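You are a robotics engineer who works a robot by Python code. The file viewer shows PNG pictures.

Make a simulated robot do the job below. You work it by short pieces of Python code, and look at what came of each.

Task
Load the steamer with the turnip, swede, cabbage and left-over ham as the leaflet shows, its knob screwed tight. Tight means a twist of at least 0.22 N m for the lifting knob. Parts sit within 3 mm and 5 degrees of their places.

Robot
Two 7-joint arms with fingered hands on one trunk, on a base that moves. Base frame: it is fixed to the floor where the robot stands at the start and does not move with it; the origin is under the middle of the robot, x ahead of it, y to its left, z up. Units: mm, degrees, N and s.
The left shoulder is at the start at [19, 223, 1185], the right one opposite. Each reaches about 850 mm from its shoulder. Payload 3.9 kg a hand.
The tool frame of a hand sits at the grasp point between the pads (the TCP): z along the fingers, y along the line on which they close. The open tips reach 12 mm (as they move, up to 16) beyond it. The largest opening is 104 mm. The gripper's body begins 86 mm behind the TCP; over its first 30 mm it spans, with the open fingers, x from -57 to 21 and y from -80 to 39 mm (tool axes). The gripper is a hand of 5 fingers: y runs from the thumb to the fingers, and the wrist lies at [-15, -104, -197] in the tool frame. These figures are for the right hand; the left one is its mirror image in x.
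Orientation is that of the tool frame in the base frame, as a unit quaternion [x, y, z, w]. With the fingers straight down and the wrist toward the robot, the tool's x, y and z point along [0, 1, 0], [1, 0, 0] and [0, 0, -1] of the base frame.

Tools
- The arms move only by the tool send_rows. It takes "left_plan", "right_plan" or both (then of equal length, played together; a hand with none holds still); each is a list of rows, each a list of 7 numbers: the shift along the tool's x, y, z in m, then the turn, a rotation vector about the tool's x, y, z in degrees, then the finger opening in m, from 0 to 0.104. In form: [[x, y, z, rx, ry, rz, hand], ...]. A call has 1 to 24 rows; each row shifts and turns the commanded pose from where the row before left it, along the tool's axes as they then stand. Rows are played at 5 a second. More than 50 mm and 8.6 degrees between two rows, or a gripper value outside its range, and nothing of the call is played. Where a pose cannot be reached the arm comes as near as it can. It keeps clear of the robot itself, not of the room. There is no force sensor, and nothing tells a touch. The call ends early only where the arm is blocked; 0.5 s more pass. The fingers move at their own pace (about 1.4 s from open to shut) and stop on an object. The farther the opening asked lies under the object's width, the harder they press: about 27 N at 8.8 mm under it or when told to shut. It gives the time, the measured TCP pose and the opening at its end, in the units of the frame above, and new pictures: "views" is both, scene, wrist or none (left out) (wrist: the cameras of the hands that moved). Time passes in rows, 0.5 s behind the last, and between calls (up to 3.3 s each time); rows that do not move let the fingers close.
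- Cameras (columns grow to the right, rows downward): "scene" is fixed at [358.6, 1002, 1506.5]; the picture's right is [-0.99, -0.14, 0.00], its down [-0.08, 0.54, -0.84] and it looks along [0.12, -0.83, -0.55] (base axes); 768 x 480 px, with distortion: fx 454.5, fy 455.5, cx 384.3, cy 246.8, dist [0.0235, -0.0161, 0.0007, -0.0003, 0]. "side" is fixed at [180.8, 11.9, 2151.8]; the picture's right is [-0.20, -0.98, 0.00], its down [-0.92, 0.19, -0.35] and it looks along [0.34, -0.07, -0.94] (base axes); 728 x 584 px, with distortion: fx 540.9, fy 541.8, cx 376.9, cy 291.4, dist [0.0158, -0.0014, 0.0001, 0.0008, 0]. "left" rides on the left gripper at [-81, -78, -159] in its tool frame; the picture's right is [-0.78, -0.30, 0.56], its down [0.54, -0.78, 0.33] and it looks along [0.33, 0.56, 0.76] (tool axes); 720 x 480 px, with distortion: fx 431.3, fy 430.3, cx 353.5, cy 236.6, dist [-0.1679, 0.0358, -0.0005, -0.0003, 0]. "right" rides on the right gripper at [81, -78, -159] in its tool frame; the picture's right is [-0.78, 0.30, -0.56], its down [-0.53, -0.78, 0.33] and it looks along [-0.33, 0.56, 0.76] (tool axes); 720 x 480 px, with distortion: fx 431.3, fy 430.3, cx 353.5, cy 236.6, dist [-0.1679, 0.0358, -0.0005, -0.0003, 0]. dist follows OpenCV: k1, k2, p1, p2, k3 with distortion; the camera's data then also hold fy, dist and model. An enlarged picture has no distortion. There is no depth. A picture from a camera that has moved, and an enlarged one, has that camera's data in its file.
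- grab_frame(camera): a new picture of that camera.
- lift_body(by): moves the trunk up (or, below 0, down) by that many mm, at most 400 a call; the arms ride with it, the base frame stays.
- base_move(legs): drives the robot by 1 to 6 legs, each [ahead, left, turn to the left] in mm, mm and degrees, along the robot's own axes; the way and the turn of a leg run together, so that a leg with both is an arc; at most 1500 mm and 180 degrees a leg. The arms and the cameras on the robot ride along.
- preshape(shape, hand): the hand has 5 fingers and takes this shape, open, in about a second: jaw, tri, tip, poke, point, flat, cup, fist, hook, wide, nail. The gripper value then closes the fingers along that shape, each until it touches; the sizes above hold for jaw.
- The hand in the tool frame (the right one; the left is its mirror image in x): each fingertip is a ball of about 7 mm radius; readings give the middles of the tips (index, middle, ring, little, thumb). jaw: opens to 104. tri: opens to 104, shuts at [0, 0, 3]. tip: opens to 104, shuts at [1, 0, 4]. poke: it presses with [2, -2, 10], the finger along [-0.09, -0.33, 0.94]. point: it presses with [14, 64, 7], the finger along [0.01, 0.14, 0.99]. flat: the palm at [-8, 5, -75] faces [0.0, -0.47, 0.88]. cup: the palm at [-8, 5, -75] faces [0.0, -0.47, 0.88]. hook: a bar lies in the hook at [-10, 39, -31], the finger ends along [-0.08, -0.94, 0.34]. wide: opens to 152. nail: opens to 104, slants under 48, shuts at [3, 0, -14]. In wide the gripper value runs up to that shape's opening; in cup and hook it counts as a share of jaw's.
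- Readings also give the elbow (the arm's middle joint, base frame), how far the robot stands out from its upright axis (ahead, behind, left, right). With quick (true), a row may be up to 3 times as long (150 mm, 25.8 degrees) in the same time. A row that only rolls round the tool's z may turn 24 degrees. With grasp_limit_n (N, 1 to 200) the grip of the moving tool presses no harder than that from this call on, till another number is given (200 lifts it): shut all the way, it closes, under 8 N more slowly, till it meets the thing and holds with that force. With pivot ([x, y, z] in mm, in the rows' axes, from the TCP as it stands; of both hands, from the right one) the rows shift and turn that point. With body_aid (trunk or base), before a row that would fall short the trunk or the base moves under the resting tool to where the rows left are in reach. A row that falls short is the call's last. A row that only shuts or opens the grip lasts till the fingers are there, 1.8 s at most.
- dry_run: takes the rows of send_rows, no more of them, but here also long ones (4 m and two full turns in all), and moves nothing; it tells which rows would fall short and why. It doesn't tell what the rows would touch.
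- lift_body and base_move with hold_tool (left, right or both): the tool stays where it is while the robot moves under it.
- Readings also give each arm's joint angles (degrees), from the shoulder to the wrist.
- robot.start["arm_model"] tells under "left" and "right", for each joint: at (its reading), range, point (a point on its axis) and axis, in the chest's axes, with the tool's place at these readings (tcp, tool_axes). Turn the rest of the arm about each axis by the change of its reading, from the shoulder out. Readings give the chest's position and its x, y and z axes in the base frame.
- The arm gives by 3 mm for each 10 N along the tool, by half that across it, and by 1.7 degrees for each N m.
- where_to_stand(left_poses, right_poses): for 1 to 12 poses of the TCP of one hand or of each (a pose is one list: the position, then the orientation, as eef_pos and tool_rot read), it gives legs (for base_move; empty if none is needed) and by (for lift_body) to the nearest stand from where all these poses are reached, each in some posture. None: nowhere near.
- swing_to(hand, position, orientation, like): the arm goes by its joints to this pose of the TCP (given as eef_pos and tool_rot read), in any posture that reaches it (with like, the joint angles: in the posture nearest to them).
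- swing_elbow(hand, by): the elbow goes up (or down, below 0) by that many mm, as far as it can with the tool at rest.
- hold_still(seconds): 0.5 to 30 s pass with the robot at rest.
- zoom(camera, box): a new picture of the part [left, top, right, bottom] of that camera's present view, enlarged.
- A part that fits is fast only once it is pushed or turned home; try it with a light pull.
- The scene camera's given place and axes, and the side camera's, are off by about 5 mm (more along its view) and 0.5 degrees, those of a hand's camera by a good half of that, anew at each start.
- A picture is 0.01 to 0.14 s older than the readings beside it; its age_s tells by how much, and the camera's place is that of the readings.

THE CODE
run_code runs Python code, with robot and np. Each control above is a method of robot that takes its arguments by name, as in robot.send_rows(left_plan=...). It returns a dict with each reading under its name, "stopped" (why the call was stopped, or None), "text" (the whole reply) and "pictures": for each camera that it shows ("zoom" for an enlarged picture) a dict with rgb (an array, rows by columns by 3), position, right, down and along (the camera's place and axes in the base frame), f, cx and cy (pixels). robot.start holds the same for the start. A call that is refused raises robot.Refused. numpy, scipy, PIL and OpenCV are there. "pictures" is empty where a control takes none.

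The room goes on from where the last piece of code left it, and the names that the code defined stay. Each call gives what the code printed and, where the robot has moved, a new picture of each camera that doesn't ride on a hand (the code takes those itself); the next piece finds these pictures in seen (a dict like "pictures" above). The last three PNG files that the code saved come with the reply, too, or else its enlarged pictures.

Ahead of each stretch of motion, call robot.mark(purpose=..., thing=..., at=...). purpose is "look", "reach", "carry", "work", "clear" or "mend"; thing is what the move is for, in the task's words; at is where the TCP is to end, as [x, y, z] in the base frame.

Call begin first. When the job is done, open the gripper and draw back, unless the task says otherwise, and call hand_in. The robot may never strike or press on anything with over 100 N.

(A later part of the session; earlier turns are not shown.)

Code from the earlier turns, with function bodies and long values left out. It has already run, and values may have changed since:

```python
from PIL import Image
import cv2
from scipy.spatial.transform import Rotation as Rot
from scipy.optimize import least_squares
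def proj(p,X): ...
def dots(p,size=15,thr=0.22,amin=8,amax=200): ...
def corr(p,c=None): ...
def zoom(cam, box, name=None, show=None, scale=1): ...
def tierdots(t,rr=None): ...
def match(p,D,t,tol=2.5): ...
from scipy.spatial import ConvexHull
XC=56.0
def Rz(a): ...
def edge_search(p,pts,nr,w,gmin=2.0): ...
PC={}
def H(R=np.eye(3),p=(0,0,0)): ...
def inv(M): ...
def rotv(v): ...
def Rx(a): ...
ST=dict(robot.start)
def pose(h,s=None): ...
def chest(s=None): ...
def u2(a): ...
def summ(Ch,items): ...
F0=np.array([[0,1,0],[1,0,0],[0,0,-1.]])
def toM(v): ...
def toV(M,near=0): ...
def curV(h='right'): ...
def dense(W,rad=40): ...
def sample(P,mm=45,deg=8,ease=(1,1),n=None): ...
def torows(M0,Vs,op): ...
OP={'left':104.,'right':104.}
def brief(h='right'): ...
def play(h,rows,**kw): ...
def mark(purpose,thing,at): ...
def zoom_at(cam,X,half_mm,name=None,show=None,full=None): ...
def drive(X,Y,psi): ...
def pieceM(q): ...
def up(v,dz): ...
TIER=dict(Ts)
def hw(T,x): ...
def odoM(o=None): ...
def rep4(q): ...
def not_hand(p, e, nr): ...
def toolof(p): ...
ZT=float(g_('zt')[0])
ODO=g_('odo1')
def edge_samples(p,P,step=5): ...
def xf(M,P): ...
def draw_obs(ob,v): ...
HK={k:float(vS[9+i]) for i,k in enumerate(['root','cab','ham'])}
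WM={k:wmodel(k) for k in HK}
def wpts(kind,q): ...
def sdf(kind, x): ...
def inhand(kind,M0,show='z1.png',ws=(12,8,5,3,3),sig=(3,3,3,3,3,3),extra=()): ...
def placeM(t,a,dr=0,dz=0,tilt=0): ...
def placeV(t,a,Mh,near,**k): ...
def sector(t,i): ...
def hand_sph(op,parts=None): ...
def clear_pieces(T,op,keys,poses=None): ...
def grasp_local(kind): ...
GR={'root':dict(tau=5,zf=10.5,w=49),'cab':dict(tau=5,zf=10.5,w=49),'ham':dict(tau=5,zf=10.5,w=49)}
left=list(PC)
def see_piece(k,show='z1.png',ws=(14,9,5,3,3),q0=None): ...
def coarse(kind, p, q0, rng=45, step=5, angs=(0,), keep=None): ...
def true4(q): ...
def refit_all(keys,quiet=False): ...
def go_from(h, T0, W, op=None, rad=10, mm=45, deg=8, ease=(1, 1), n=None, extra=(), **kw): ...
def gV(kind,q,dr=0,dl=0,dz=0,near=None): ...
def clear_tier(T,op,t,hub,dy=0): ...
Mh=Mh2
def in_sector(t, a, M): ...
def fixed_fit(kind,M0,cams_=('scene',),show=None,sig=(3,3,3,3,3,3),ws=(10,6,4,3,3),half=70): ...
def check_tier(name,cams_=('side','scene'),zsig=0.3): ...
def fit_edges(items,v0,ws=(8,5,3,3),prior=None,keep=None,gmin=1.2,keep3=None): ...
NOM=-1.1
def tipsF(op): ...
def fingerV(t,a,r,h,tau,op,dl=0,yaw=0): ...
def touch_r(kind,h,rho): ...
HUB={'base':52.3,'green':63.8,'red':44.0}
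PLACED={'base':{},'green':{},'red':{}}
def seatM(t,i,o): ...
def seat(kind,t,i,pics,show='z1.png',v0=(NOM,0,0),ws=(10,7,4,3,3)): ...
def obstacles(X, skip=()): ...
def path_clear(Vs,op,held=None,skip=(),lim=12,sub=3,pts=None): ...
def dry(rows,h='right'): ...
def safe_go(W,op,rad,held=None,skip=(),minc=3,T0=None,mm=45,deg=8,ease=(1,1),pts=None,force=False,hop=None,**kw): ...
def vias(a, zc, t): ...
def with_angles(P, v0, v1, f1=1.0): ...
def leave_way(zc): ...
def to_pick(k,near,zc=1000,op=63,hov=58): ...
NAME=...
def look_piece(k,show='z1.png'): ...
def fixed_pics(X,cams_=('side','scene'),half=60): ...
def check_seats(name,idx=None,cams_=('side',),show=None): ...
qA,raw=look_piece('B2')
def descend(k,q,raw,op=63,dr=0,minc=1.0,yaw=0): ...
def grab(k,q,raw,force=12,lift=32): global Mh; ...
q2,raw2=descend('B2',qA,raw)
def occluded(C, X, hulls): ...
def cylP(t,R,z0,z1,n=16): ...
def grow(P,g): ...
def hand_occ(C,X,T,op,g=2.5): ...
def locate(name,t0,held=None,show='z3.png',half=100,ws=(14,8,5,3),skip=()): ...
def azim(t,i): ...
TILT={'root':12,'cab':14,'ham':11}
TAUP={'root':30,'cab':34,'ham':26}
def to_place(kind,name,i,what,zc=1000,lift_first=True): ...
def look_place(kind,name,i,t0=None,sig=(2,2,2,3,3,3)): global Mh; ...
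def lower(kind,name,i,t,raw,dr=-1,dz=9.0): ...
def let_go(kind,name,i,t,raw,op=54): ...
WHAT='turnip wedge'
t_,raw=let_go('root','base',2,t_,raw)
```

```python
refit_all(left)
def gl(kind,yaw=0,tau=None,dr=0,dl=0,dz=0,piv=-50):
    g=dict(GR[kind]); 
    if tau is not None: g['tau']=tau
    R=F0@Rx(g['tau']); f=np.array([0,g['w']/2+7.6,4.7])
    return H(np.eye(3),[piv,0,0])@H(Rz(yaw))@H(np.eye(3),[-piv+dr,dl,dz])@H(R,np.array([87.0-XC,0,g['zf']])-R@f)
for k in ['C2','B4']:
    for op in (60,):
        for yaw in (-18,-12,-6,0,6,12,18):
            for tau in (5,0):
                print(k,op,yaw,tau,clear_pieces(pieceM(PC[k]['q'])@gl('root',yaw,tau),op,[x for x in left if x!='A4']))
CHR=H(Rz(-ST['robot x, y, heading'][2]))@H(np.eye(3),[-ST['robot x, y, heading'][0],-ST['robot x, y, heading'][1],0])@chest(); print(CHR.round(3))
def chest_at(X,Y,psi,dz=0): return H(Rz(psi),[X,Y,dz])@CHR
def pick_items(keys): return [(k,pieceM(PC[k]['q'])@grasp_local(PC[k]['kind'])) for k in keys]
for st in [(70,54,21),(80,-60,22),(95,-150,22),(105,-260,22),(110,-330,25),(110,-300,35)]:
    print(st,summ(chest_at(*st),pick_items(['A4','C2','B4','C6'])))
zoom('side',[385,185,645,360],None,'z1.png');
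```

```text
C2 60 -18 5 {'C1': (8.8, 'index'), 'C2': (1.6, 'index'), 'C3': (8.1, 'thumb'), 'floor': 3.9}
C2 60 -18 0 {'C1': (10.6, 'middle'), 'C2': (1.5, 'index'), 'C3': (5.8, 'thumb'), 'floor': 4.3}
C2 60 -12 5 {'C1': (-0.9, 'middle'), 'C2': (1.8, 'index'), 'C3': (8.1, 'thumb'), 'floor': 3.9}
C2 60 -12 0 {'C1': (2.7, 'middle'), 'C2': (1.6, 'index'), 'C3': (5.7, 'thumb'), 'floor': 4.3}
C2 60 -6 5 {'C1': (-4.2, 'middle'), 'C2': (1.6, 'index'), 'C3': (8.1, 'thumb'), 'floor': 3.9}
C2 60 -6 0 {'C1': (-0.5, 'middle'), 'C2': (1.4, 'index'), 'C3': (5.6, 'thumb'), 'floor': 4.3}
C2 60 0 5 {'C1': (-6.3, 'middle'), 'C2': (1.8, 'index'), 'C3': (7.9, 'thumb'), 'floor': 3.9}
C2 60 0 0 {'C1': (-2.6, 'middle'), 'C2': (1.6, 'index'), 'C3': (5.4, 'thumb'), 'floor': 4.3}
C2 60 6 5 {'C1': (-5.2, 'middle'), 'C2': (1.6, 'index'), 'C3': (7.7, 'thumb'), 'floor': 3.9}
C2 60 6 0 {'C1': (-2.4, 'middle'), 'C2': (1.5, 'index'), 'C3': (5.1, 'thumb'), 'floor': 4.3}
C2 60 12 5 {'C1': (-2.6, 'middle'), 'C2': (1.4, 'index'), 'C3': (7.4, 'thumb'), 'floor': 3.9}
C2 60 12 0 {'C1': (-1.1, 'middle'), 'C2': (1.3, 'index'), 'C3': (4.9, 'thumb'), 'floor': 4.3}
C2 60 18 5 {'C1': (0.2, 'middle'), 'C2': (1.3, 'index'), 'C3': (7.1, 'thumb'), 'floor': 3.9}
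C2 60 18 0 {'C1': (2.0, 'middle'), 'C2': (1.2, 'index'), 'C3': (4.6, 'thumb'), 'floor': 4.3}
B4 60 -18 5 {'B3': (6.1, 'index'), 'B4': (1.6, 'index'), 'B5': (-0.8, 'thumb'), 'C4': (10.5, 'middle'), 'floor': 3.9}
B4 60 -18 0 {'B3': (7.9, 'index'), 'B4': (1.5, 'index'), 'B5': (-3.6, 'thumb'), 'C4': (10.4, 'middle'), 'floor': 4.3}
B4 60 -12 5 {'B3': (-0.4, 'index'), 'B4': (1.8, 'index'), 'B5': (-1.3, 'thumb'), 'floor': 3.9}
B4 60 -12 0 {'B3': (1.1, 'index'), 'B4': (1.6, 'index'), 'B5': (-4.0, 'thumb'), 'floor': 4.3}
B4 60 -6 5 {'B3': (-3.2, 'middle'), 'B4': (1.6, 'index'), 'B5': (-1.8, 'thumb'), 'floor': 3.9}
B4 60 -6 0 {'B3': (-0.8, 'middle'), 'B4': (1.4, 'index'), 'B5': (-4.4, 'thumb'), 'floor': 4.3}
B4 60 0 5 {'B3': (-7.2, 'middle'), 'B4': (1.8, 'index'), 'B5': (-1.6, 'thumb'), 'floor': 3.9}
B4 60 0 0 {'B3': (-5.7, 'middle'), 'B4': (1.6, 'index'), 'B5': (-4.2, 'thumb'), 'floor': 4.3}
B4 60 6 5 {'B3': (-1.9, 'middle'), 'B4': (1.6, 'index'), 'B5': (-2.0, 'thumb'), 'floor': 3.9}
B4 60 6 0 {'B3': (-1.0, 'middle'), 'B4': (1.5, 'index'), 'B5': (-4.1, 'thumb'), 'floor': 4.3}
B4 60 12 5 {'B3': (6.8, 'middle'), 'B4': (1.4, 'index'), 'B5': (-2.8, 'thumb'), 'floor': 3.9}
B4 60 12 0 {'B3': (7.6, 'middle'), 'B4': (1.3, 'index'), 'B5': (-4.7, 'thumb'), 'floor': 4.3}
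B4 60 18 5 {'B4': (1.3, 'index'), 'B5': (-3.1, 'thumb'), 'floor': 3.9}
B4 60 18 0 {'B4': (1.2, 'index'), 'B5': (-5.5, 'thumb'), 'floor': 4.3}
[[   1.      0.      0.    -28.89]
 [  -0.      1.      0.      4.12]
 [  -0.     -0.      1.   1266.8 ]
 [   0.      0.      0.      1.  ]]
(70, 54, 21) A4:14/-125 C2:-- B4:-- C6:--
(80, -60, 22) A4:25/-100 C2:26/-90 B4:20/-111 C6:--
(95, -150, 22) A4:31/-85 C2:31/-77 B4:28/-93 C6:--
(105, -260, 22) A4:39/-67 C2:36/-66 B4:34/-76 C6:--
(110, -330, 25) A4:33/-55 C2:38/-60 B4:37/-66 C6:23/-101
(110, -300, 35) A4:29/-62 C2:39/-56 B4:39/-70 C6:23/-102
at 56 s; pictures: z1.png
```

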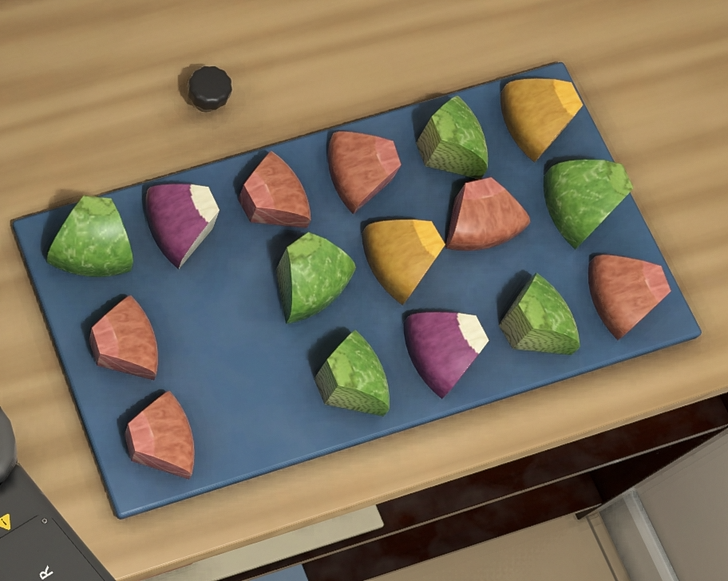

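```python
def place_items(name,idx,kind,dz=0):
    t=TIER[name].copy(); t[2]+=dz
    return [(f's{i}',toM(fingerV(t,azim(t,i),86,21.5,TAUP[kind],54))) for i in idx]+[(f'h{i}',placeM(t,azim(t,i),5,60,TILT[kind])@grasp_local(kind)) for i in idx]
for st in [(70,54,21),(80,-20,25),(80,-40,35),(85,-60,42),(85,-80,50)]:
    print(st,summ(chest_at(*st),pick_items(['A4','C2','B4'])+place_items('base',[0,1,3,4],'root')))
res=[]
for k in ['C2','B4']:
    res=[]
    for yaw in range(-10,11,2):
        for tau in (2,5,7):
            for dl in (-4,-2,0,2,4):
                for dr in (-1,0,1):
                    c=clear_pieces(pieceM(PC[k]['q'])@gl('root',yaw,tau,dr,dl),58,[x for x in left if x!='A4' and np.linalg.norm(PC[x]['q'][:2]-PC[k]['q'][:2])<110]); m=min(v[0] for n,v in c.items() if n not in('floor',k))
                    res.append((min(m,c[k][0]+1.5)-.05*abs(yaw),yaw,tau,dl,dr,c))
    res.sort(key=lambda x:-x[0]); [print(k,r_) for r_ in res[:5]]
```

```text
(70, 54, 21) A4:14/-125 C2:-- B4:-- s0:21/29 s1:17/-21 s3:28/-122 s4:9/161 h0:29/39 h1:25/-19 h3:20/-128 h4:2/169
(80, -20, 25) A4:20/-107 C2:25/-95 B4:15/-120 s0:8/23 s1:4/-27 s3:27/-122 s4:7/161 h0:20/39 h1:16/-22 h3:19/-128 h4:2/169
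(80, -40, 35) A4:14/-105 C2:30/-89 B4:18/-114 s0:21/32 s1:16/-20 s3:27/-116 s4:5/166 h0:31/45 h1:26/-15 h3:20/-123 h4:--
(85, -60, 42) A4:12/-104 C2:30/-85 B4:15/-110 s0:29/37 s1:22/-15 s3:27/-112 s4:2/170 h0:34/49 h1:32/-11 h3:20/-119 h4:--
(85, -80, 50) A4:10/-104 C2:26/-82 B4:12/-109 s0:31/42 s1:31/-11 s3:27/-108 s4:-- h0:33/53 h1:37/-7 h3:21/-115 h4:--
C2 (1.0, -10, 2, -4, 0, {'C1': (1.5, 'middle'), 'C2': (0.4, 'index'), 'C3': (6.4, 'thumb'), 'floor': 4.2})
C2 (0.8, -10, 2, 0, -1, {'C1': (1.6, 'middle'), 'C2': (-0.2, 'index'), 'C3': (6.4, 'thumb'), 'floor': 4.2})
C2 (0.6000000000000001, -10, 2, -2, -1, {'C1': (2.0, 'middle'), 'C2': (-0.4, 'index'), 'C3': (5.9, 'thumb'), 'floor': 4.2})
C2 (0.6000000000000001, -10, 2, 2, -1, {'C1': (1.1, 'middle'), 'C2': (0.0, 'index'), 'C3': (6.8, 'thumb'), 'floor': 4.2})
C2 (0.6, -8, 2, -4, -1, {'C1': (1.3, 'middle'), 'C2': (-0.5, 'index'), 'C3': (5.5, 'thumb'), 'floor': 4.2})
B4 (0.09999999999999998, -10, 7, -4, -1, {'B3': (0.6, 'index'), 'B4': (-0.4, 'index'), 'B5': (0.9, 'thumb'), 'floor': 3.8})
B4 (0.0, 10, 7, -2, 1, {'B3': (1.7, 'middle'), 'B4': (1.6, 'index'), 'B5': (0.5, 'thumb'), 'floor': 3.8})
B4 (-0.2, 10, 7, -4, 0, {'B3': (0.3, 'middle'), 'B4': (0.5, 'index'), 'B5': (0.3, 'thumb'), 'floor': 3.8})
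B4 (-0.3, 10, 5, -4, 1, {'B3': (0.2, 'middle'), 'B4': (1.4, 'index'), 'B5': (0.5, 'thumb'), 'floor': 4.0})
B4 (-0.5, -10, 5, -4, 1, {'B3': (-0.0, 'index'), 'B4': (1.5, 'index'), 'B5': (0.8, 'thumb'), 'floor': 4.0})
at 56 s; pictures: none, as the robot has not moved
```

```python
def dry_chain(Vs,base=None,h='right',v0=None):
    # long rows through the poses; with base=(X,Y,psi) as if the robot stood there
    A=np.eye(4)
    if base is not None:
        x,y,hd=ST['robot x, y, heading']; A=H(Rz(hd),[x,y,0])@inv(H(Rz(base[2]),[base[0],base[1],0]))
    M0=pose(h); rows=[]
    for v in Vs:
        M=A@toM(v); d=inv(M0)@M; M0=M; rows.append([float(x) for x in np.r_[d[:3,3]/1000,Rot.from_matrix(d[:3,:3]).as_rotvec(degrees=True),.055]])
    return robot.dry_run(**{h+'_plan':rows})['text'].split('right fingertips')[0]
t=rep4(TIER['base']); g=gV('root',rep4(PC['A4']['q'])); a4=azim(t,4)
hv=toV(placeM(t,a4,5,41,12)@grasp_local('root'),a4); fn_=toV(placeM(t,a4,-1,9,12)@grasp_local('root'),a4); ps=fingerV(t,a4,86,21.5,30,54)
c=curV(); mid=(up(g,90)+up(hv,40))/2
print(dry_chain([up(c,60),(up(c,60)+up(g,90))/2,up(g,90),g,up(g,90),mid,up(hv,40),hv,fn_,ps,up(ps,60)]))
```

```text
every row is in reach
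at 56 s; pictures: scene, side
```

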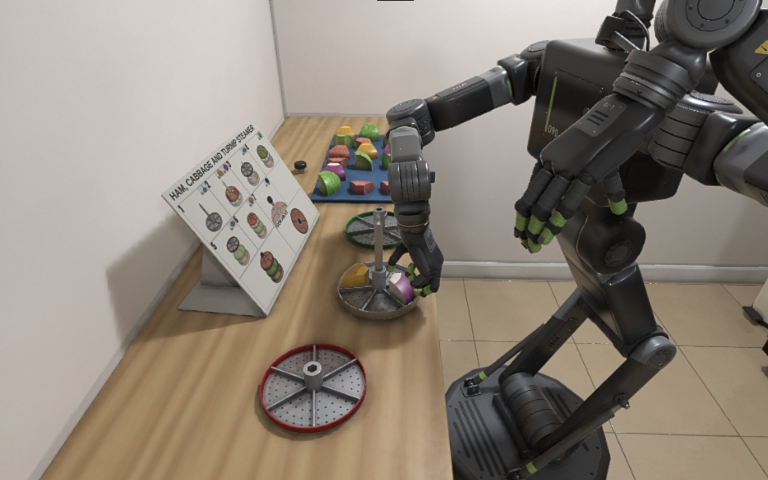

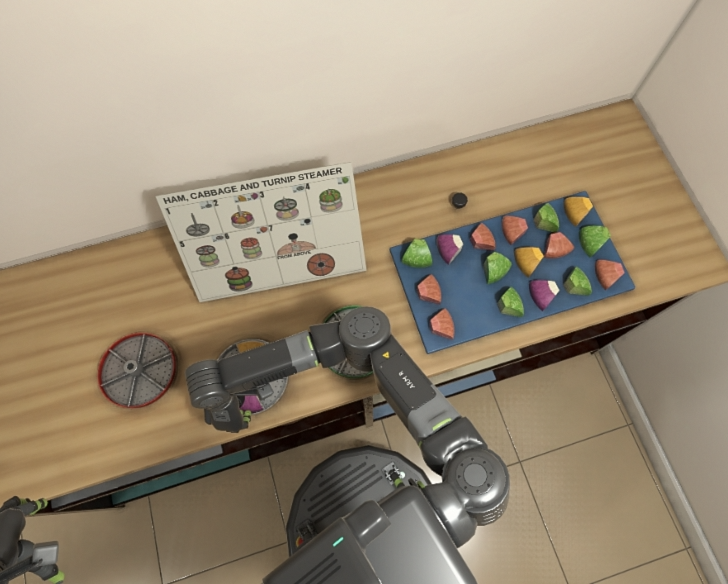

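```python
def look_piece(k,show='z1.png',tol=3.5):
    q0=rep4(PC[k]['q']); q,raw=see_piece(k,show); 
    p=corr(raw); v,med,nn,obs=fit_edges([(p,lambda v:wpts(PC[k]['kind'],v))],q,ws=(3,),keep=not_hand,prior=lambda v:[(v[2]-q[2])*4])
    if nn<90 or med>.6 or np.abs(q-q0)[:2].max()>tol or abs(q[3]-q0[3])>3: raise RuntimeError(f'piece not as mapped {nn} {med}')
    return q,raw
k='A4'; to_pick(k,99); check_seats('base')
qA,raw=look_piece(k); q2,raw2=descend(k,qA,raw); grab(k,q2,raw2);
```

```text
21 rows; clear {}
t=61.0 right V [ 545.9 -485.7  969.5   99.4    4.6   -0.2] open 62.1 q [50, 87, -68, 45, 129, -93, -124] elbow [310.0, -442.0, 1248.0] stopped None
base 5 off [-0.3  1.   0.2] = 1.1 0.28 190
base 2 off [-0.2  1.9  0.3] = 1.9 0.1 114
A4 seen [ 544.18 -485.1   896.52   99.6 ] diff [-0.01 -0.38  1.    0.21] 0.27 133
4 rows; clear {'A4': (3.1, 'index', 2.3), 'A5': (6.7, 'thumb', 3.0), 'A3': (5.2, 'middle', 3.0)}
t=62.3 right V [ 543.5 -485.   913.8   99.6    5.3    0.3] open 62.1 q [49, 82, -77, 40, 134, -88, -130] elbow [326.0, -428.0, 1224.0] stopped None
A4 seen [ 543.6  -485.95  896.43   99.54] diff [-0.58 -0.85 -0.09 -0.06] 0.17 95
hand off [ 0.7  0.4 -0.4  0.1  0.2  0.3]
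shut on 49.0
t=64.5 right V [ 543.4 -485.4  945.9   99.5    5.3    0.2] open 47.8 q [52, 85, -75, 44, 131, -91, -126] elbow [314.0, -435.0, 1241.0] stopped None
in hand shift [-2.39  0.06  0.36  0.39  1.1  -0.72] 0.18 162 tips r,y,z [[88.6, 7.9, 10.8], [87.4, -9.5, 11.2], [24.2, 0.3, 17.1]] dist [6.2 5.2 4.8]
at 65 s; pictures: scene, side, z1.png, z2.png
```

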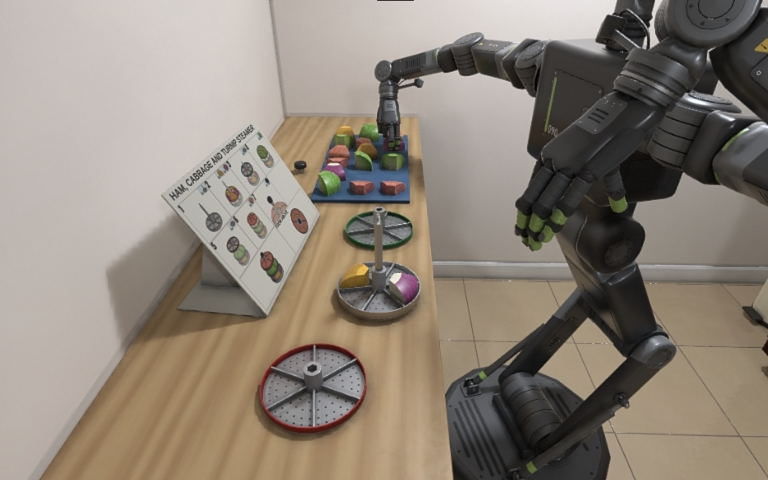

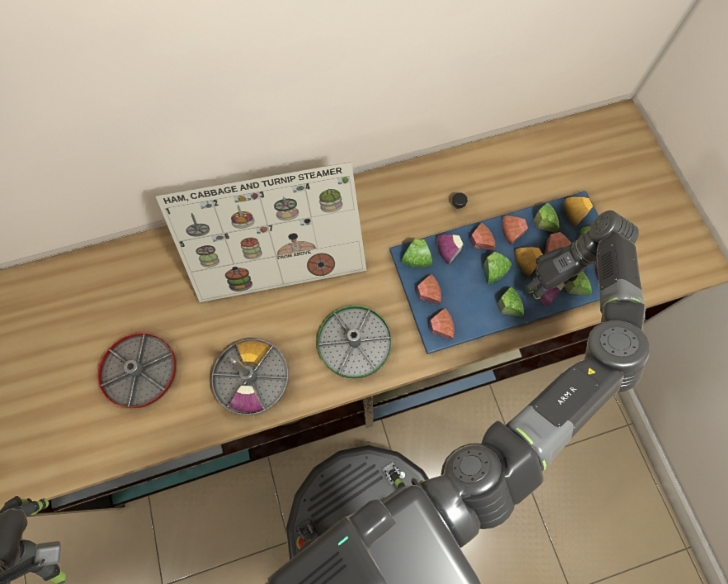

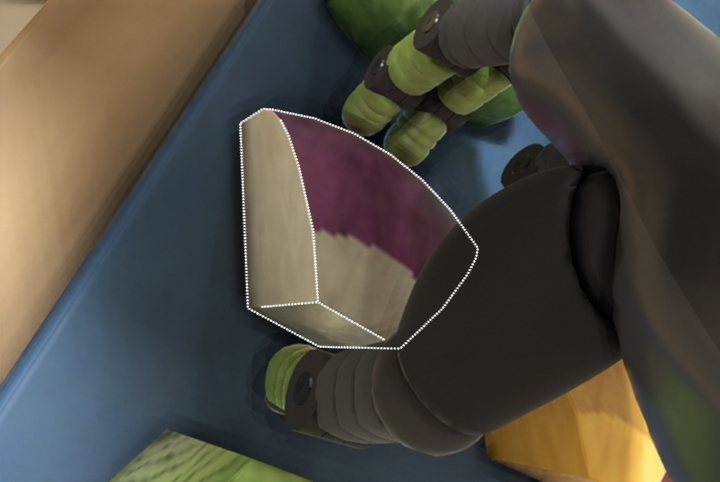

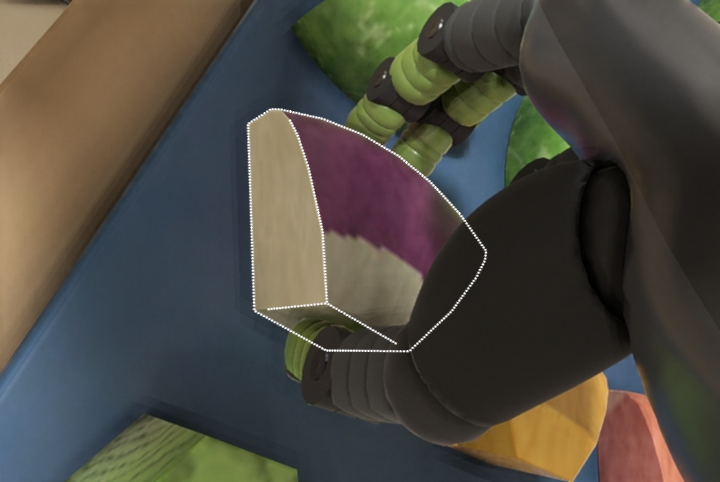

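```python
def safe_go(W,op,rad,held=None,skip=(),minc=3,T0=None,mm=48,deg=8.4,ease=(1,1),pts=None,force=False,hop=None,**kw):
    T0=pose('right') if T0 is None else T0; v0=toV(T0,curV()[3]); Pd=dense([v0]+list(W),rad)
    Vs=sample(Pd,mm,deg,ease)
    if len(Vs)>24:
        for f in (1.1,1.2,1.3,1.4):
            V2=sample(Pd,mm*f,deg*f,ease)
            if len(V2)<=24: Vs=V2; kw['quick']=True; break
    rows=torows(T0,Vs,op)
    cl=path_clear(Vs,hop or (48.5 if held else float(np.max(op))),held,skip,pts=pts); ok,txt=dry(rows); print(len(rows),'rows',kw,'clear',cl)
    if not force and (not ok or any(c[0]<minc for c in cl.values())): print(txt); raise RuntimeError('path refused')
    r=play('right',rows,**kw); brief(); return r
def lower(kind,name,i,t,raw,dr=-1,dz=9.5,dl=-0.6):
    a=azim(t,i); tl=TILT[kind]; W=[placeV(t,a,Mh,a,dr=dr+1,dz=22,tilt=tl),placeV(t,a,Mh,a,dr=dr,dz=dz,tilt=tl)]
    W=[w+np.r_[dl*u2(a+90),0,0,0] for w in W]
    print(clear_tier(toM(W[-1]),48.5,t,HUB[name],-1.2))
    Vs=sample(dense([toV(toolof(raw),a)]+W,8),16,8,(0,1)); rows=torows(toolof(raw),Vs,0); ok,txt=dry(rows)
    if not ok: print(txt); raise RuntimeError('reach')
    play('right',rows); brief()
    return look_place(kind,name,i,t)
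to_place('root','base',4,'turnip wedge'); t_,raw=look_place('root','base',4)
```

```text
24 rows {} clear {'base5': (11.7, 'held', 23.0)}
t=69.8 right V [500.3 180.7 962.1 -73.3  16.1   0.2] open 47.6 q [80, 14, -91, 86, 75, -106, 167] elbow [476.0, -84.0, 1206.0] stopped None
in hand shift [ 0.25 -0.43 -1.37  0.52  0.38  0.9 ] 0.27 154 tips r,y,z [[88.4, 7.9, 12.4], [86.9, -9.4, 12.8], [23.6, 0.4, 17.8]] dist [6.  4.7 5.5]
tier [483.77 243.33 895.29  15.4 ] diff [ 1.7  1.2 -0.7 -0.2] dots 33 edges 103 med 0.3
wedge in sector [ 4.   1.4 42.3  1.2 12.5  0.8]
at 70 s; pictures: scene, side, z2.png, z3.png
```

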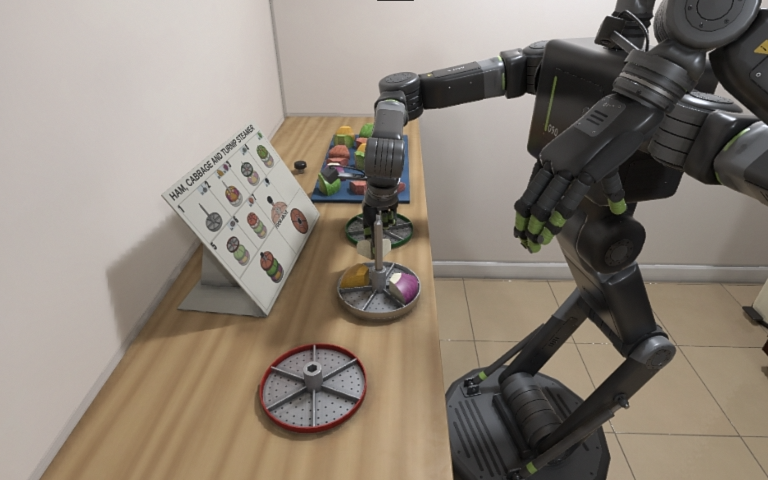

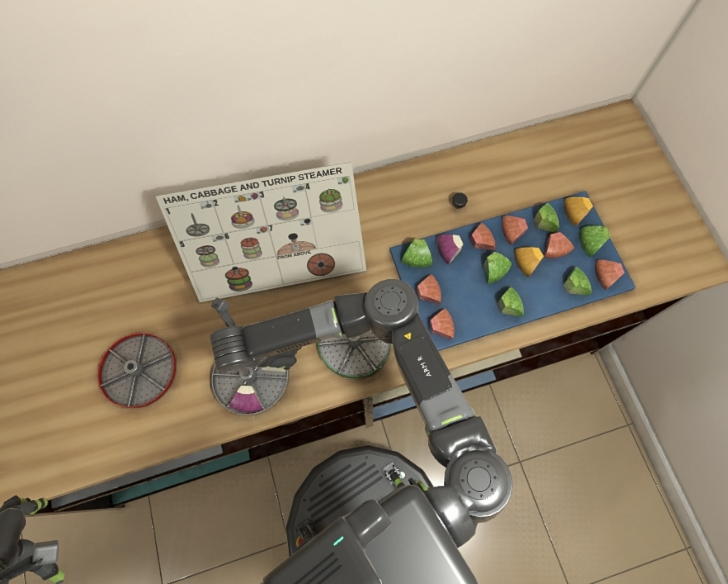

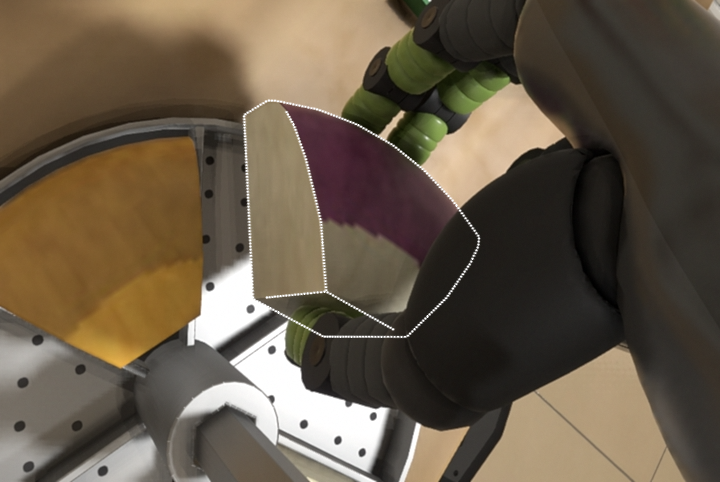

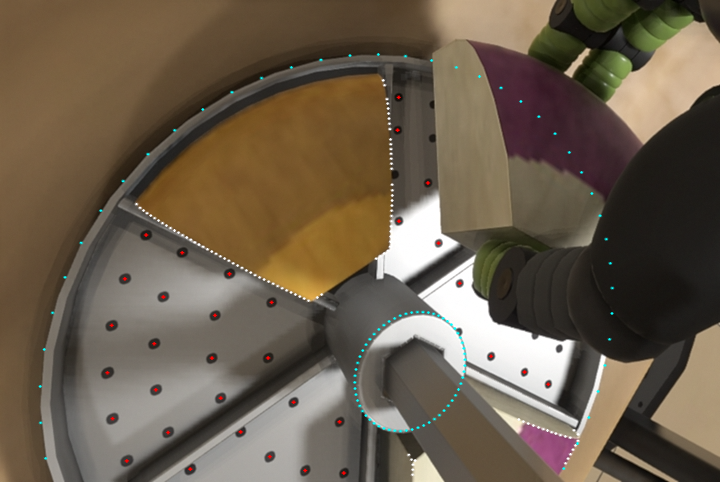

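```python
t_,raw=lower('root','base',4,t_,raw); t_,raw=let_go('root','base',4,t_,raw); check_seats('base',[4],('scene',),'z3.png')
```

```text
{'hub': (2.8, 'thumb'), 'post': (4.0, 'wrist'), 'rim': (2.6, 'middle')}
t=71.5 right V [497.7 182.3 928.9 -74.8  15.8  -0.3] open 47.1 q [77, 12, -94, 83, 74, -103, 168] elbow [471.0, -79.0, 1192.0] stopped None
in hand shift [ 2.21 -0.59 -3.23  0.67 -1.94 -0.16] 0.25 114 tips r,y,z [[86.6, 8.7, 14.5], [85.3, -8.6, 15.2], [23.3, 1.9, 21.9]] dist [4.3 3.  5.8]
tier [483.79 244.17 896.44  15.63] diff [0.  0.8 1.1 0.2] dots 23 edges 74 med 0.24
wedge in sector [ 3.1 -2.7  5.8 -0.6 10.2  1. ]
Traceback (most recent call last):
  File "code67", line 2, in <module>
    t_,raw=lower('root','base',4,t_,raw); t_,raw=let_go('root','base',4,t_,raw); check_seats('base',[4],('scene',),'z3.png')
                                                 ~~~~~~^^^^^^^^^^^^^^^^^^^^^^^^
  File "code61", line 9, in let_go
    if abs(s_[1])>2.0 or not -3.2<s_[0]<1.3 or not 6<s_[2]<12 or abs(s_[3])>2.5: raise RuntimeError('not over its place')
                                                                                 ^^^^^^^^^^^^^^^^^^^^^^^^^^^^^^^^^^^^^^^^
RuntimeError: not over its place
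at 72 s; pictures: scene, side, z2.png, z3.png
```

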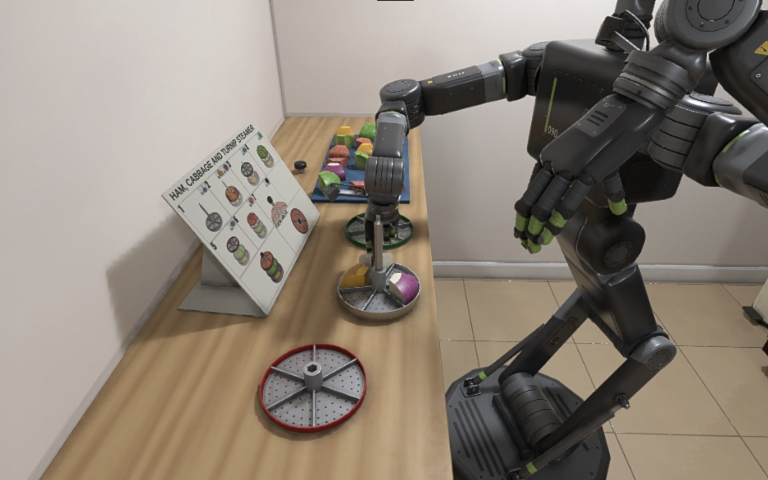

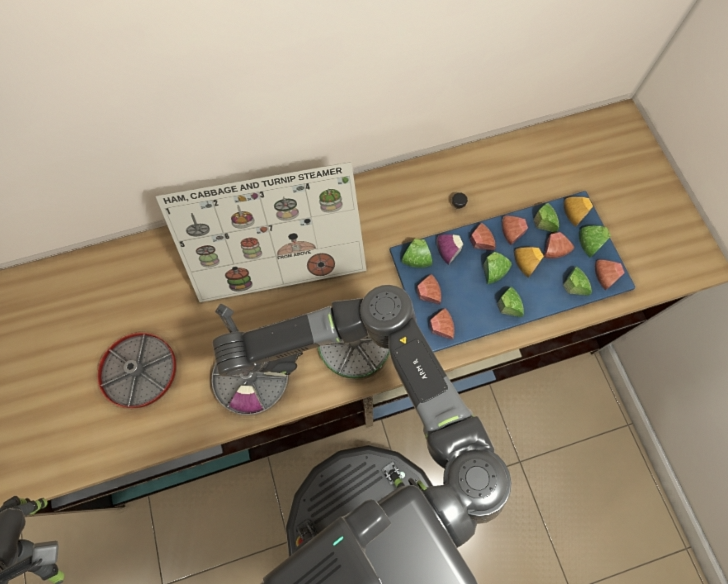

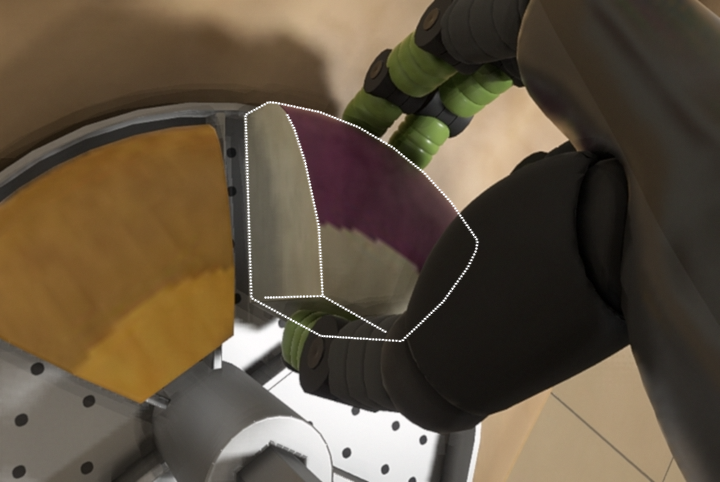

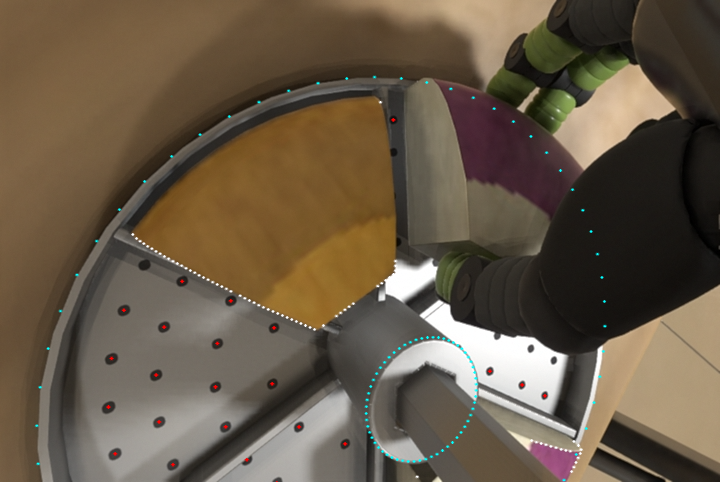

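```python
def soft(r): return np.tile(np.asarray(r)*0.3,25)
def inhand(kind,M0,show='z1.png',ws=(12,8,5,3,3),sig=(3,1,.8,1.5,1.5,2),extra=()):
    raw=zoom_at('right',hw(pose('right')@M0,[0,0,18]),62); p=corr(raw); T=toolof(raw)
    Mv=lambda v:M0@H(rotv(v[3:6]),v[:3])
    v,med,nn,obs=fit_edges([(p,lambda v:xf(T@Mv(v),WM[kind]))],np.zeros(6),ws=ws,keep=not_hand,prior=lambda v:soft(v/np.array(sig)))
    M=Mv(v); tips=xf(inv(M),np.array(ST['right_fingertips'])[[0,1,4]]); _,fn,a,b,t,nr,e=obs[0]; P=fn(v); res=((proj(p,P[a]*(1-t)+P[b]*t)-e)*nr).sum(1)
    print('in hand shift',v.round(1),np.median(np.abs(res)).round(2),len(res),'tips r,y,z',(tips+[XC,0,0]).round(1).tolist(),'dist',sdf(kind,tips).round(1))
    if show: Image.fromarray(draw_obs(obs[0],v)).save(show)
    if len(res)<70 or np.median(np.abs(res))>.9: raise RuntimeError('held wedge not well seen')
    return M,raw
Mh=Mh@inv(H(rotv([0.67,-1.94,-0.16]),[2.21,-0.59,-3.23]))
def look_place(kind,name,i,t0=None,sig=(.7,.6,.7,1,1,1)):
    global Mh
    Mh,_=inhand(kind,Mh,'z2.png',sig=sig,ws=(8,5,3,3))
    t,raw=locate(name,rep4(TIER[name]) if t0 is None else t0,(kind,Mh)); print('wedge in sector',in_sector(t,azim(t,i),toolof(raw)@Mh).round(1)); return t,raw
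def grab(k,q,raw,force=12,lift=32,G=None):
    global Mh
    kind=PC[k]['kind']; T0=toolof(raw); g=toV(pieceM(q)@(grasp_local(kind) if G is None else G),curV()[3]); e=toV(T0,g[3])-g; rows=[]; eL=Rz(-g[3])@e[:3]
    if abs(eL[0])>3.5 or abs(eL[1])>5 or abs(e[2])>4 or abs(e[3])>6: raise RuntimeError('off')
    if abs(eL[1])>1.5 or abs(e[2])>1.2 or abs(e[3])>2.5: rows=torows(T0,[g],OP['right']); T0=toM(g)
    play('right',rows+[[0,0,0,0,0,0,0.]],grasp_limit_n=force); w=ST['right_opening']; print('shut on',w)
    if not 44<w<55: raise RuntimeError('width')
    c=curV(); mark('carry',NAME[k],up(c,lift))
    play('right',torows(toM(c),[up(c,5),up(c,16),up(c,lift)],0)); brief()
    if ST['right_opening']<42: raise RuntimeError('lost')
    left.remove(k); Mh,raw=inhand(kind,inv(T0)@pieceM(q)@H(np.eye(3),[-1.5,0,0]),'z2.png'); return Mh
t_,raw=look_place('root','base',4,t_)
a=azim(t_,4); tB=TIER['base']; Mf,med,nn=fixed_fit('root',placeM(tB,a,-1,9,12),show='z1.png',sig=(1,1,1,1,1,1)); print(in_sector(tB,a,Mf).round(1),med,nn)
```

```text
in hand shift [ 0.1  0.2 -0.2 -0.2 -0.5 -0.9] 0.21 102 tips r,y,z [[88.2, 8.1, 12.3], [87.1, -9.2, 12.7], [24.8, 0.4, 18.0]] dist [5.9 4.8 4.3]
tier [483.79 244.18 896.41  15.63] diff [-0.  0. -0. -0.] dots 24 edges 72 med 0.28
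wedge in sector [ 1.6 -2.3  8.7 -1.3 11.6 -0. ]
[ 4.7 -2.6  6.5 -1.4 11.1 -0.2] 0.32 110
at 72 s; pictures: z2.png, z3.png, z1.png
```

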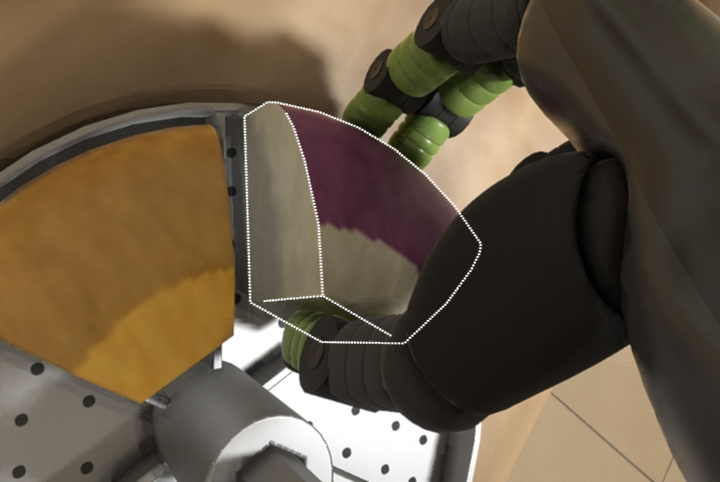

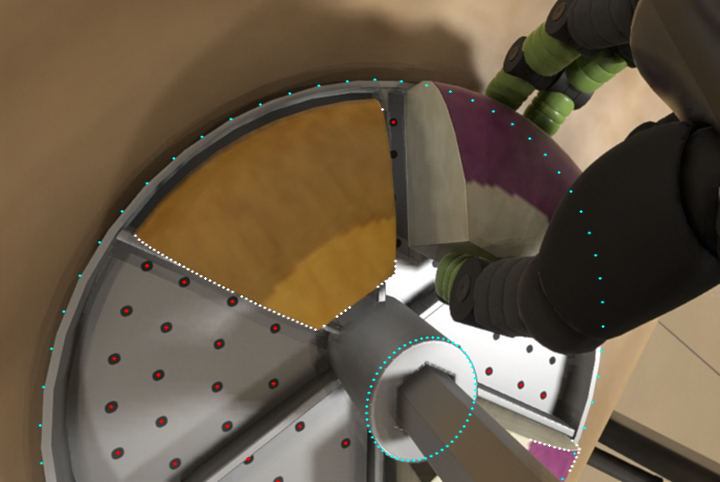

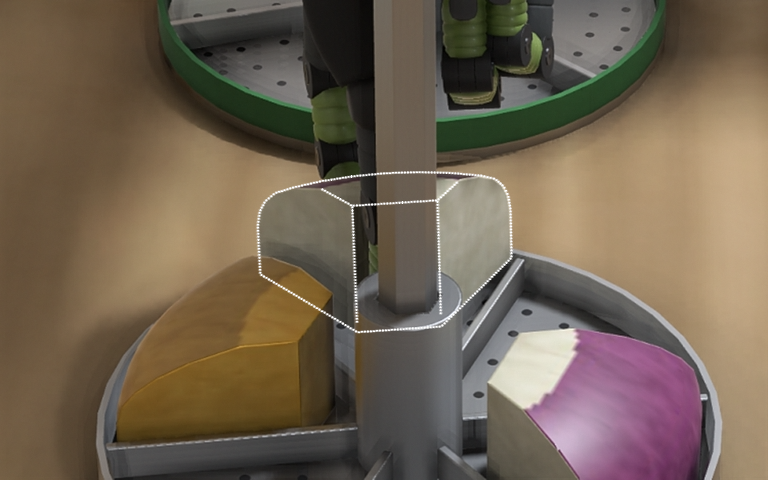

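```python
def let_go(kind,name,i,t,raw,op=54,dl=-0.5):
    a=azim(t,i); T0=toolof(raw); s_=in_sector(t,a,T0@Mh); pre=[]
    if abs(s_[1])>4.5 or not -5<s_[0]<3.5 or not 5<s_[2]<14 or abs(s_[3])>4: raise RuntimeError('not over its place')
    T1=T0
    if abs(s_[1]-dl)>1.1 or not -2.3<s_[0]<0.3 or s_[2]>11 or abs(s_[3])>1.5:
        v1=placeV(t,a,Mh,a,dr=-1,dz=min(9.5,max(s_[2],8.5)),tilt=TILT[kind])+np.r_[dl*u2(a+90),0,0,0]; pre=torows(T0,[v1,v1],0); T1=toM(v1)
    r0=touch_r(kind,21.5,6); tau0=toV(T1)[4]; tp=TAUP[kind]; n=int(np.ceil((tp-tau0)/7.5))
    Vs=[fingerV(t,a,90.5,21.5,tau0+(tp-tau0)*(j+1)/n,op) for j in range(n)]+[fingerV(t,a,r0+1.5,21.5,tp,op),fingerV(t,a,r0+NOM,21.5,tp,op)]
    rows=pre+[[0,0,0,0,0,0,op/1000]]+torows(T1,Vs,op); ok,txt=dry(rows)
    if not ok: print(txt); raise RuntimeError('reach')
    mark('carry',WHAT,Vs[-1]); play('right',rows); brief()
    return look_seat(kind,name,i,t)
def look_seat(kind,name,i,t):
    a=azim(t,i); PLACED[name][i]=(kind,PLACED[name].get(i,(0,np.array([NOM,0,0.])))[1])
    t2,raw2=locate(name,t,None,None,skip=(i,)); v,med,nn=seat(kind,t2,i,[corr(raw2)],'z1.png'); PLACED[name][i]=(kind,v)
    print('seated off',(v-[NOM,0,0]).round(1),med,nn,'tips',xf(inv(H(Rz(a),t2[:3]))@toolof(raw2),np.array(ST['right_fingertips'])[[0,1,4]]).round(1).tolist()); return t2,raw2
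t_,raw=let_go('root','base',4,t_,raw); check_seats('base',[4],('scene',),'z3.png'); print(check_tier('base',('scene',)))
```

```text
t=73.8 right V [498.1 187.5 938.2 -74.3  29.9  -0.3] open 54.9 q [75, 21, -88, 91, 74, -94, 166] elbow [476.0, -131.0, 1184.0] stopped None
tier [483.61 242.8  896.79  15.53] diff [-0.2 -1.4  0.4 -0.1] dots 28 edges 85 med 0.39
seated off [-1.  -0.6 -0. ] 0.25 74 tips [[84.9, 7.3, 21.9], [85.4, -9.3, 21.9], [25.7, -0.8, 58.4]]
base 4 off [-1.6 -0.7 -0.1] = 1.7 0.28 89
[(array([480.57, 244.41, 895.95,  15.66]), 32, 0.38)]
at 74 s; pictures: scene, side, z1.png, z3.png
```

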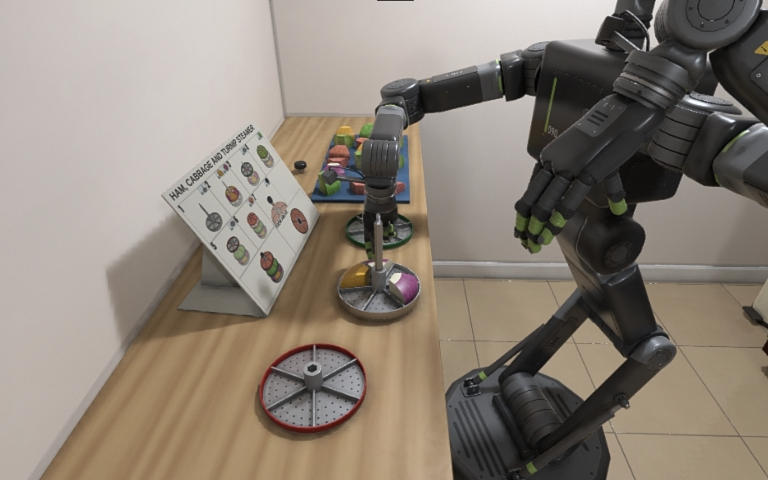

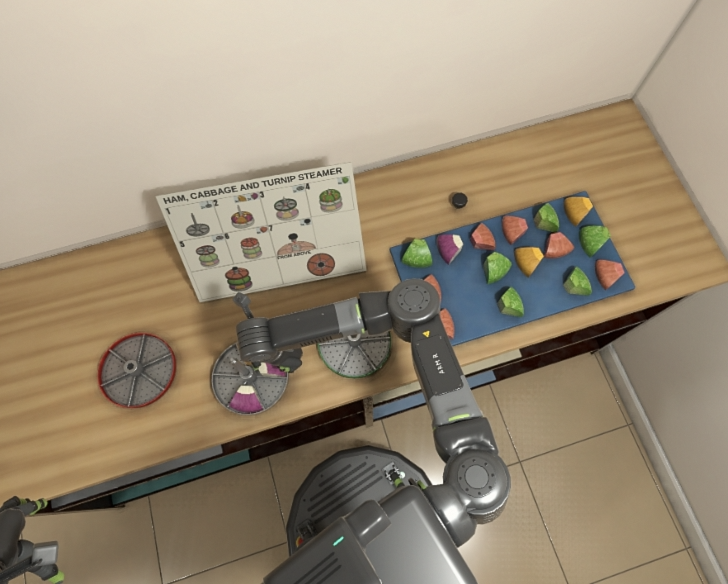

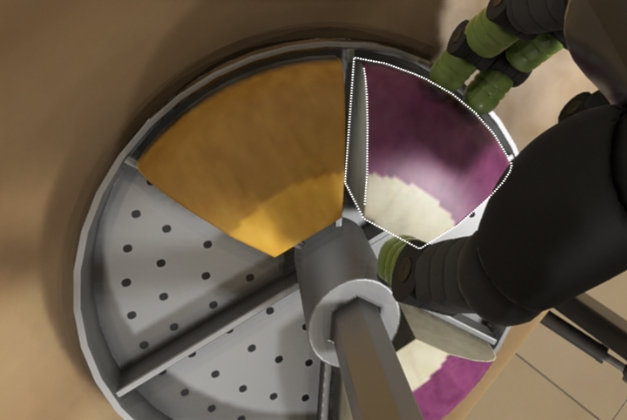

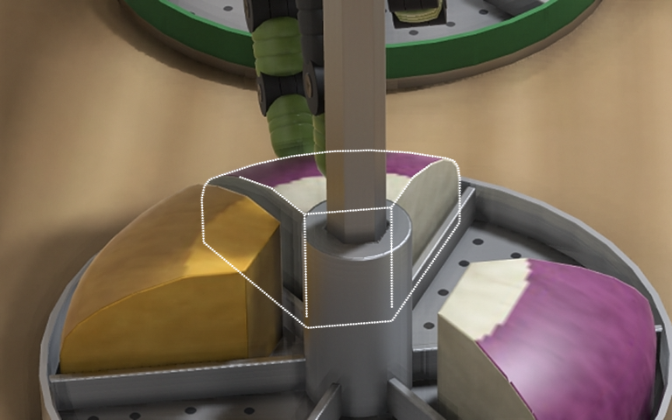

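```python
PUSH=NOM+0.4
import inspect
def let_go(kind,name,i,t,raw,op=54,dl=-0.3):
    a=azim(t,i); T0=toolof(raw); s_=in_sector(t,a,T0@Mh); pre=[]
    if abs(s_[1])>4.5 or not -5<s_[0]<3.5 or not 5<s_[2]<14 or abs(s_[3])>4: raise RuntimeError('not over its place')
    T1=T0
    if abs(s_[1]-dl)>1.1 or not -2.3<s_[0]<0.3 or s_[2]>11 or abs(s_[3])>1.5:
        v1=placeV(t,a,Mh,a,dr=-1,dz=min(9.5,max(s_[2],8.5)),tilt=TILT[kind])+np.r_[dl*u2(a+90),0,0,0]; pre=torows(T0,[v1,v1],0); T1=toM(v1)
    r0=touch_r(kind,21.5,6); v1=toV(T1,a); tau0=v1[4]; tp=TAUP[kind]; n=int(np.ceil(np.hypot(tp-tau0,np.hypot(v1[3]-a,v1[5]))/7.5))
    Vs=[]
    for j in range(n):
        f=(j+1)/n; Vs.append(fingerV(t,a,90.5,21.5,tau0+(tp-tau0)*f,op,yaw=(v1[3]-a)*(1-f),dl=(1-f)*(Rz(-a)@(hw(T1,tipsF(48))-t[:3]))[1]))
    Vs+=[fingerV(t,a,r0+1.5,21.5,tp,op),fingerV(t,a,r0+PUSH,21.5,tp,op)]
    rows=pre+[[0,0,0,0,0,0,op/1000]]+torows(T1,Vs,op); ok,txt=dry(rows)
    if not ok: print(txt); raise RuntimeError('reach')
    mark('carry',WHAT,Vs[-1]); play('right',rows); brief()
    return look_seat(kind,name,i,t)
def stand_map(st):
    # maps poses as wanted from the stand st to where the hand must be now
    x,y,hd=ST['robot x, y, heading']; return H(Rz(hd),[x,y,0])@inv(H(Rz(st[2]),[st[0],st[1],0]))
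def drive_true(st):
    P=hw(inv(odoM()),[st[0],st[1],0]); return drive(P[0],P[1],st[2]-ODO[2])
def to_pick_far(k,near,st,zc=1000,op=63,hov=58,G=None,back=40):
    d=PC[k]; Gm=grasp_local(d['kind']) if G is None else G; g=toV(pieceM(rep4(d['q']))@Gm,near); mark('reach',NAME[k],g)
    A=stand_map(st); gh=up(g,0); gh[2]=1005; gh[1]+=back; g1=toV(A@toM(gh),near+ST['robot x, y, heading'][2]-st[2])
    W0,P=leave_way(zc); P=P+[g1[:3]]; W=W0+with_angles(P,W0[-1],g1)[1:]
    safe_go(W,op,[5,25]+[50]*(len(P)-2),minc=1.5,ease=(1,1))
    drive_true(st); safe_go([up(g,hov+20),up(g,hov)],op,[20],ease=(0,1))
def reodo(seen,true):
    global ODO
    ODO=np.array([0,0,ODO[2]]); d=true[:3]-hw(odoM(),seen[:3]); ODO[:2]=d[:2]; print('odo',ODO.round(2))
def find_piece(k,rng=16):
    q0=rep4(PC[k]['q']); raw=zoom_at('right',q0[:3]+[0,0,20],62); q1=coarse(PC[k]['kind'],corr(raw),q0,rng=rng,step=2,angs=(0,))
    q,raw=see_piece(k,'z1.png',q0=q1,ws=(9,5,3,3)); print('from map',(q-q0).round(1)); return q,raw
k='C6'; to_pick_far(k,96,(110,-330,25)); qA,raw=find_piece(k); check_seats('base',show='z2.png')
```

```text
23 rows {} clear {}
t=79.6 right V [ 687.1 -256.6 1004.9   92.8    4.9    0. ] open 63.1 q [79, 66, -83, 53, 120, -83, -88] elbow [405.0, -364.0, 1237.0] stopped None
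base [120.6, -330.4, 24.9] chest [92.3, -341.4, 1264.1] None t 82.6
2 rows {} clear {}
t=83.7 right V [ 746.1 -640.9  973.7   96.5    4.8    0. ] open 62.8 q [74, 68, -82, 49, 122, -83, -95] elbow [472.0, -737.0, 1226.0] stopped None
C6 seen [ 745.79 -639.17  895.69   96.65] diff [-0.76 -0.24  0.17  0.19] 0.43 167
from map [-0.8 -0.2  0.2  0.2]
base 5 off [-0.3  1.1  0.3] = 1.1 0.22 182
base 2 off [-0.2  1.9  0.3] = 1.9 0.11 110
base 4 off [-1.3 -0.6  0.1] = 1.5 0.2 141
at 84 s; pictures: scene, side, z1.png, z2.png
```

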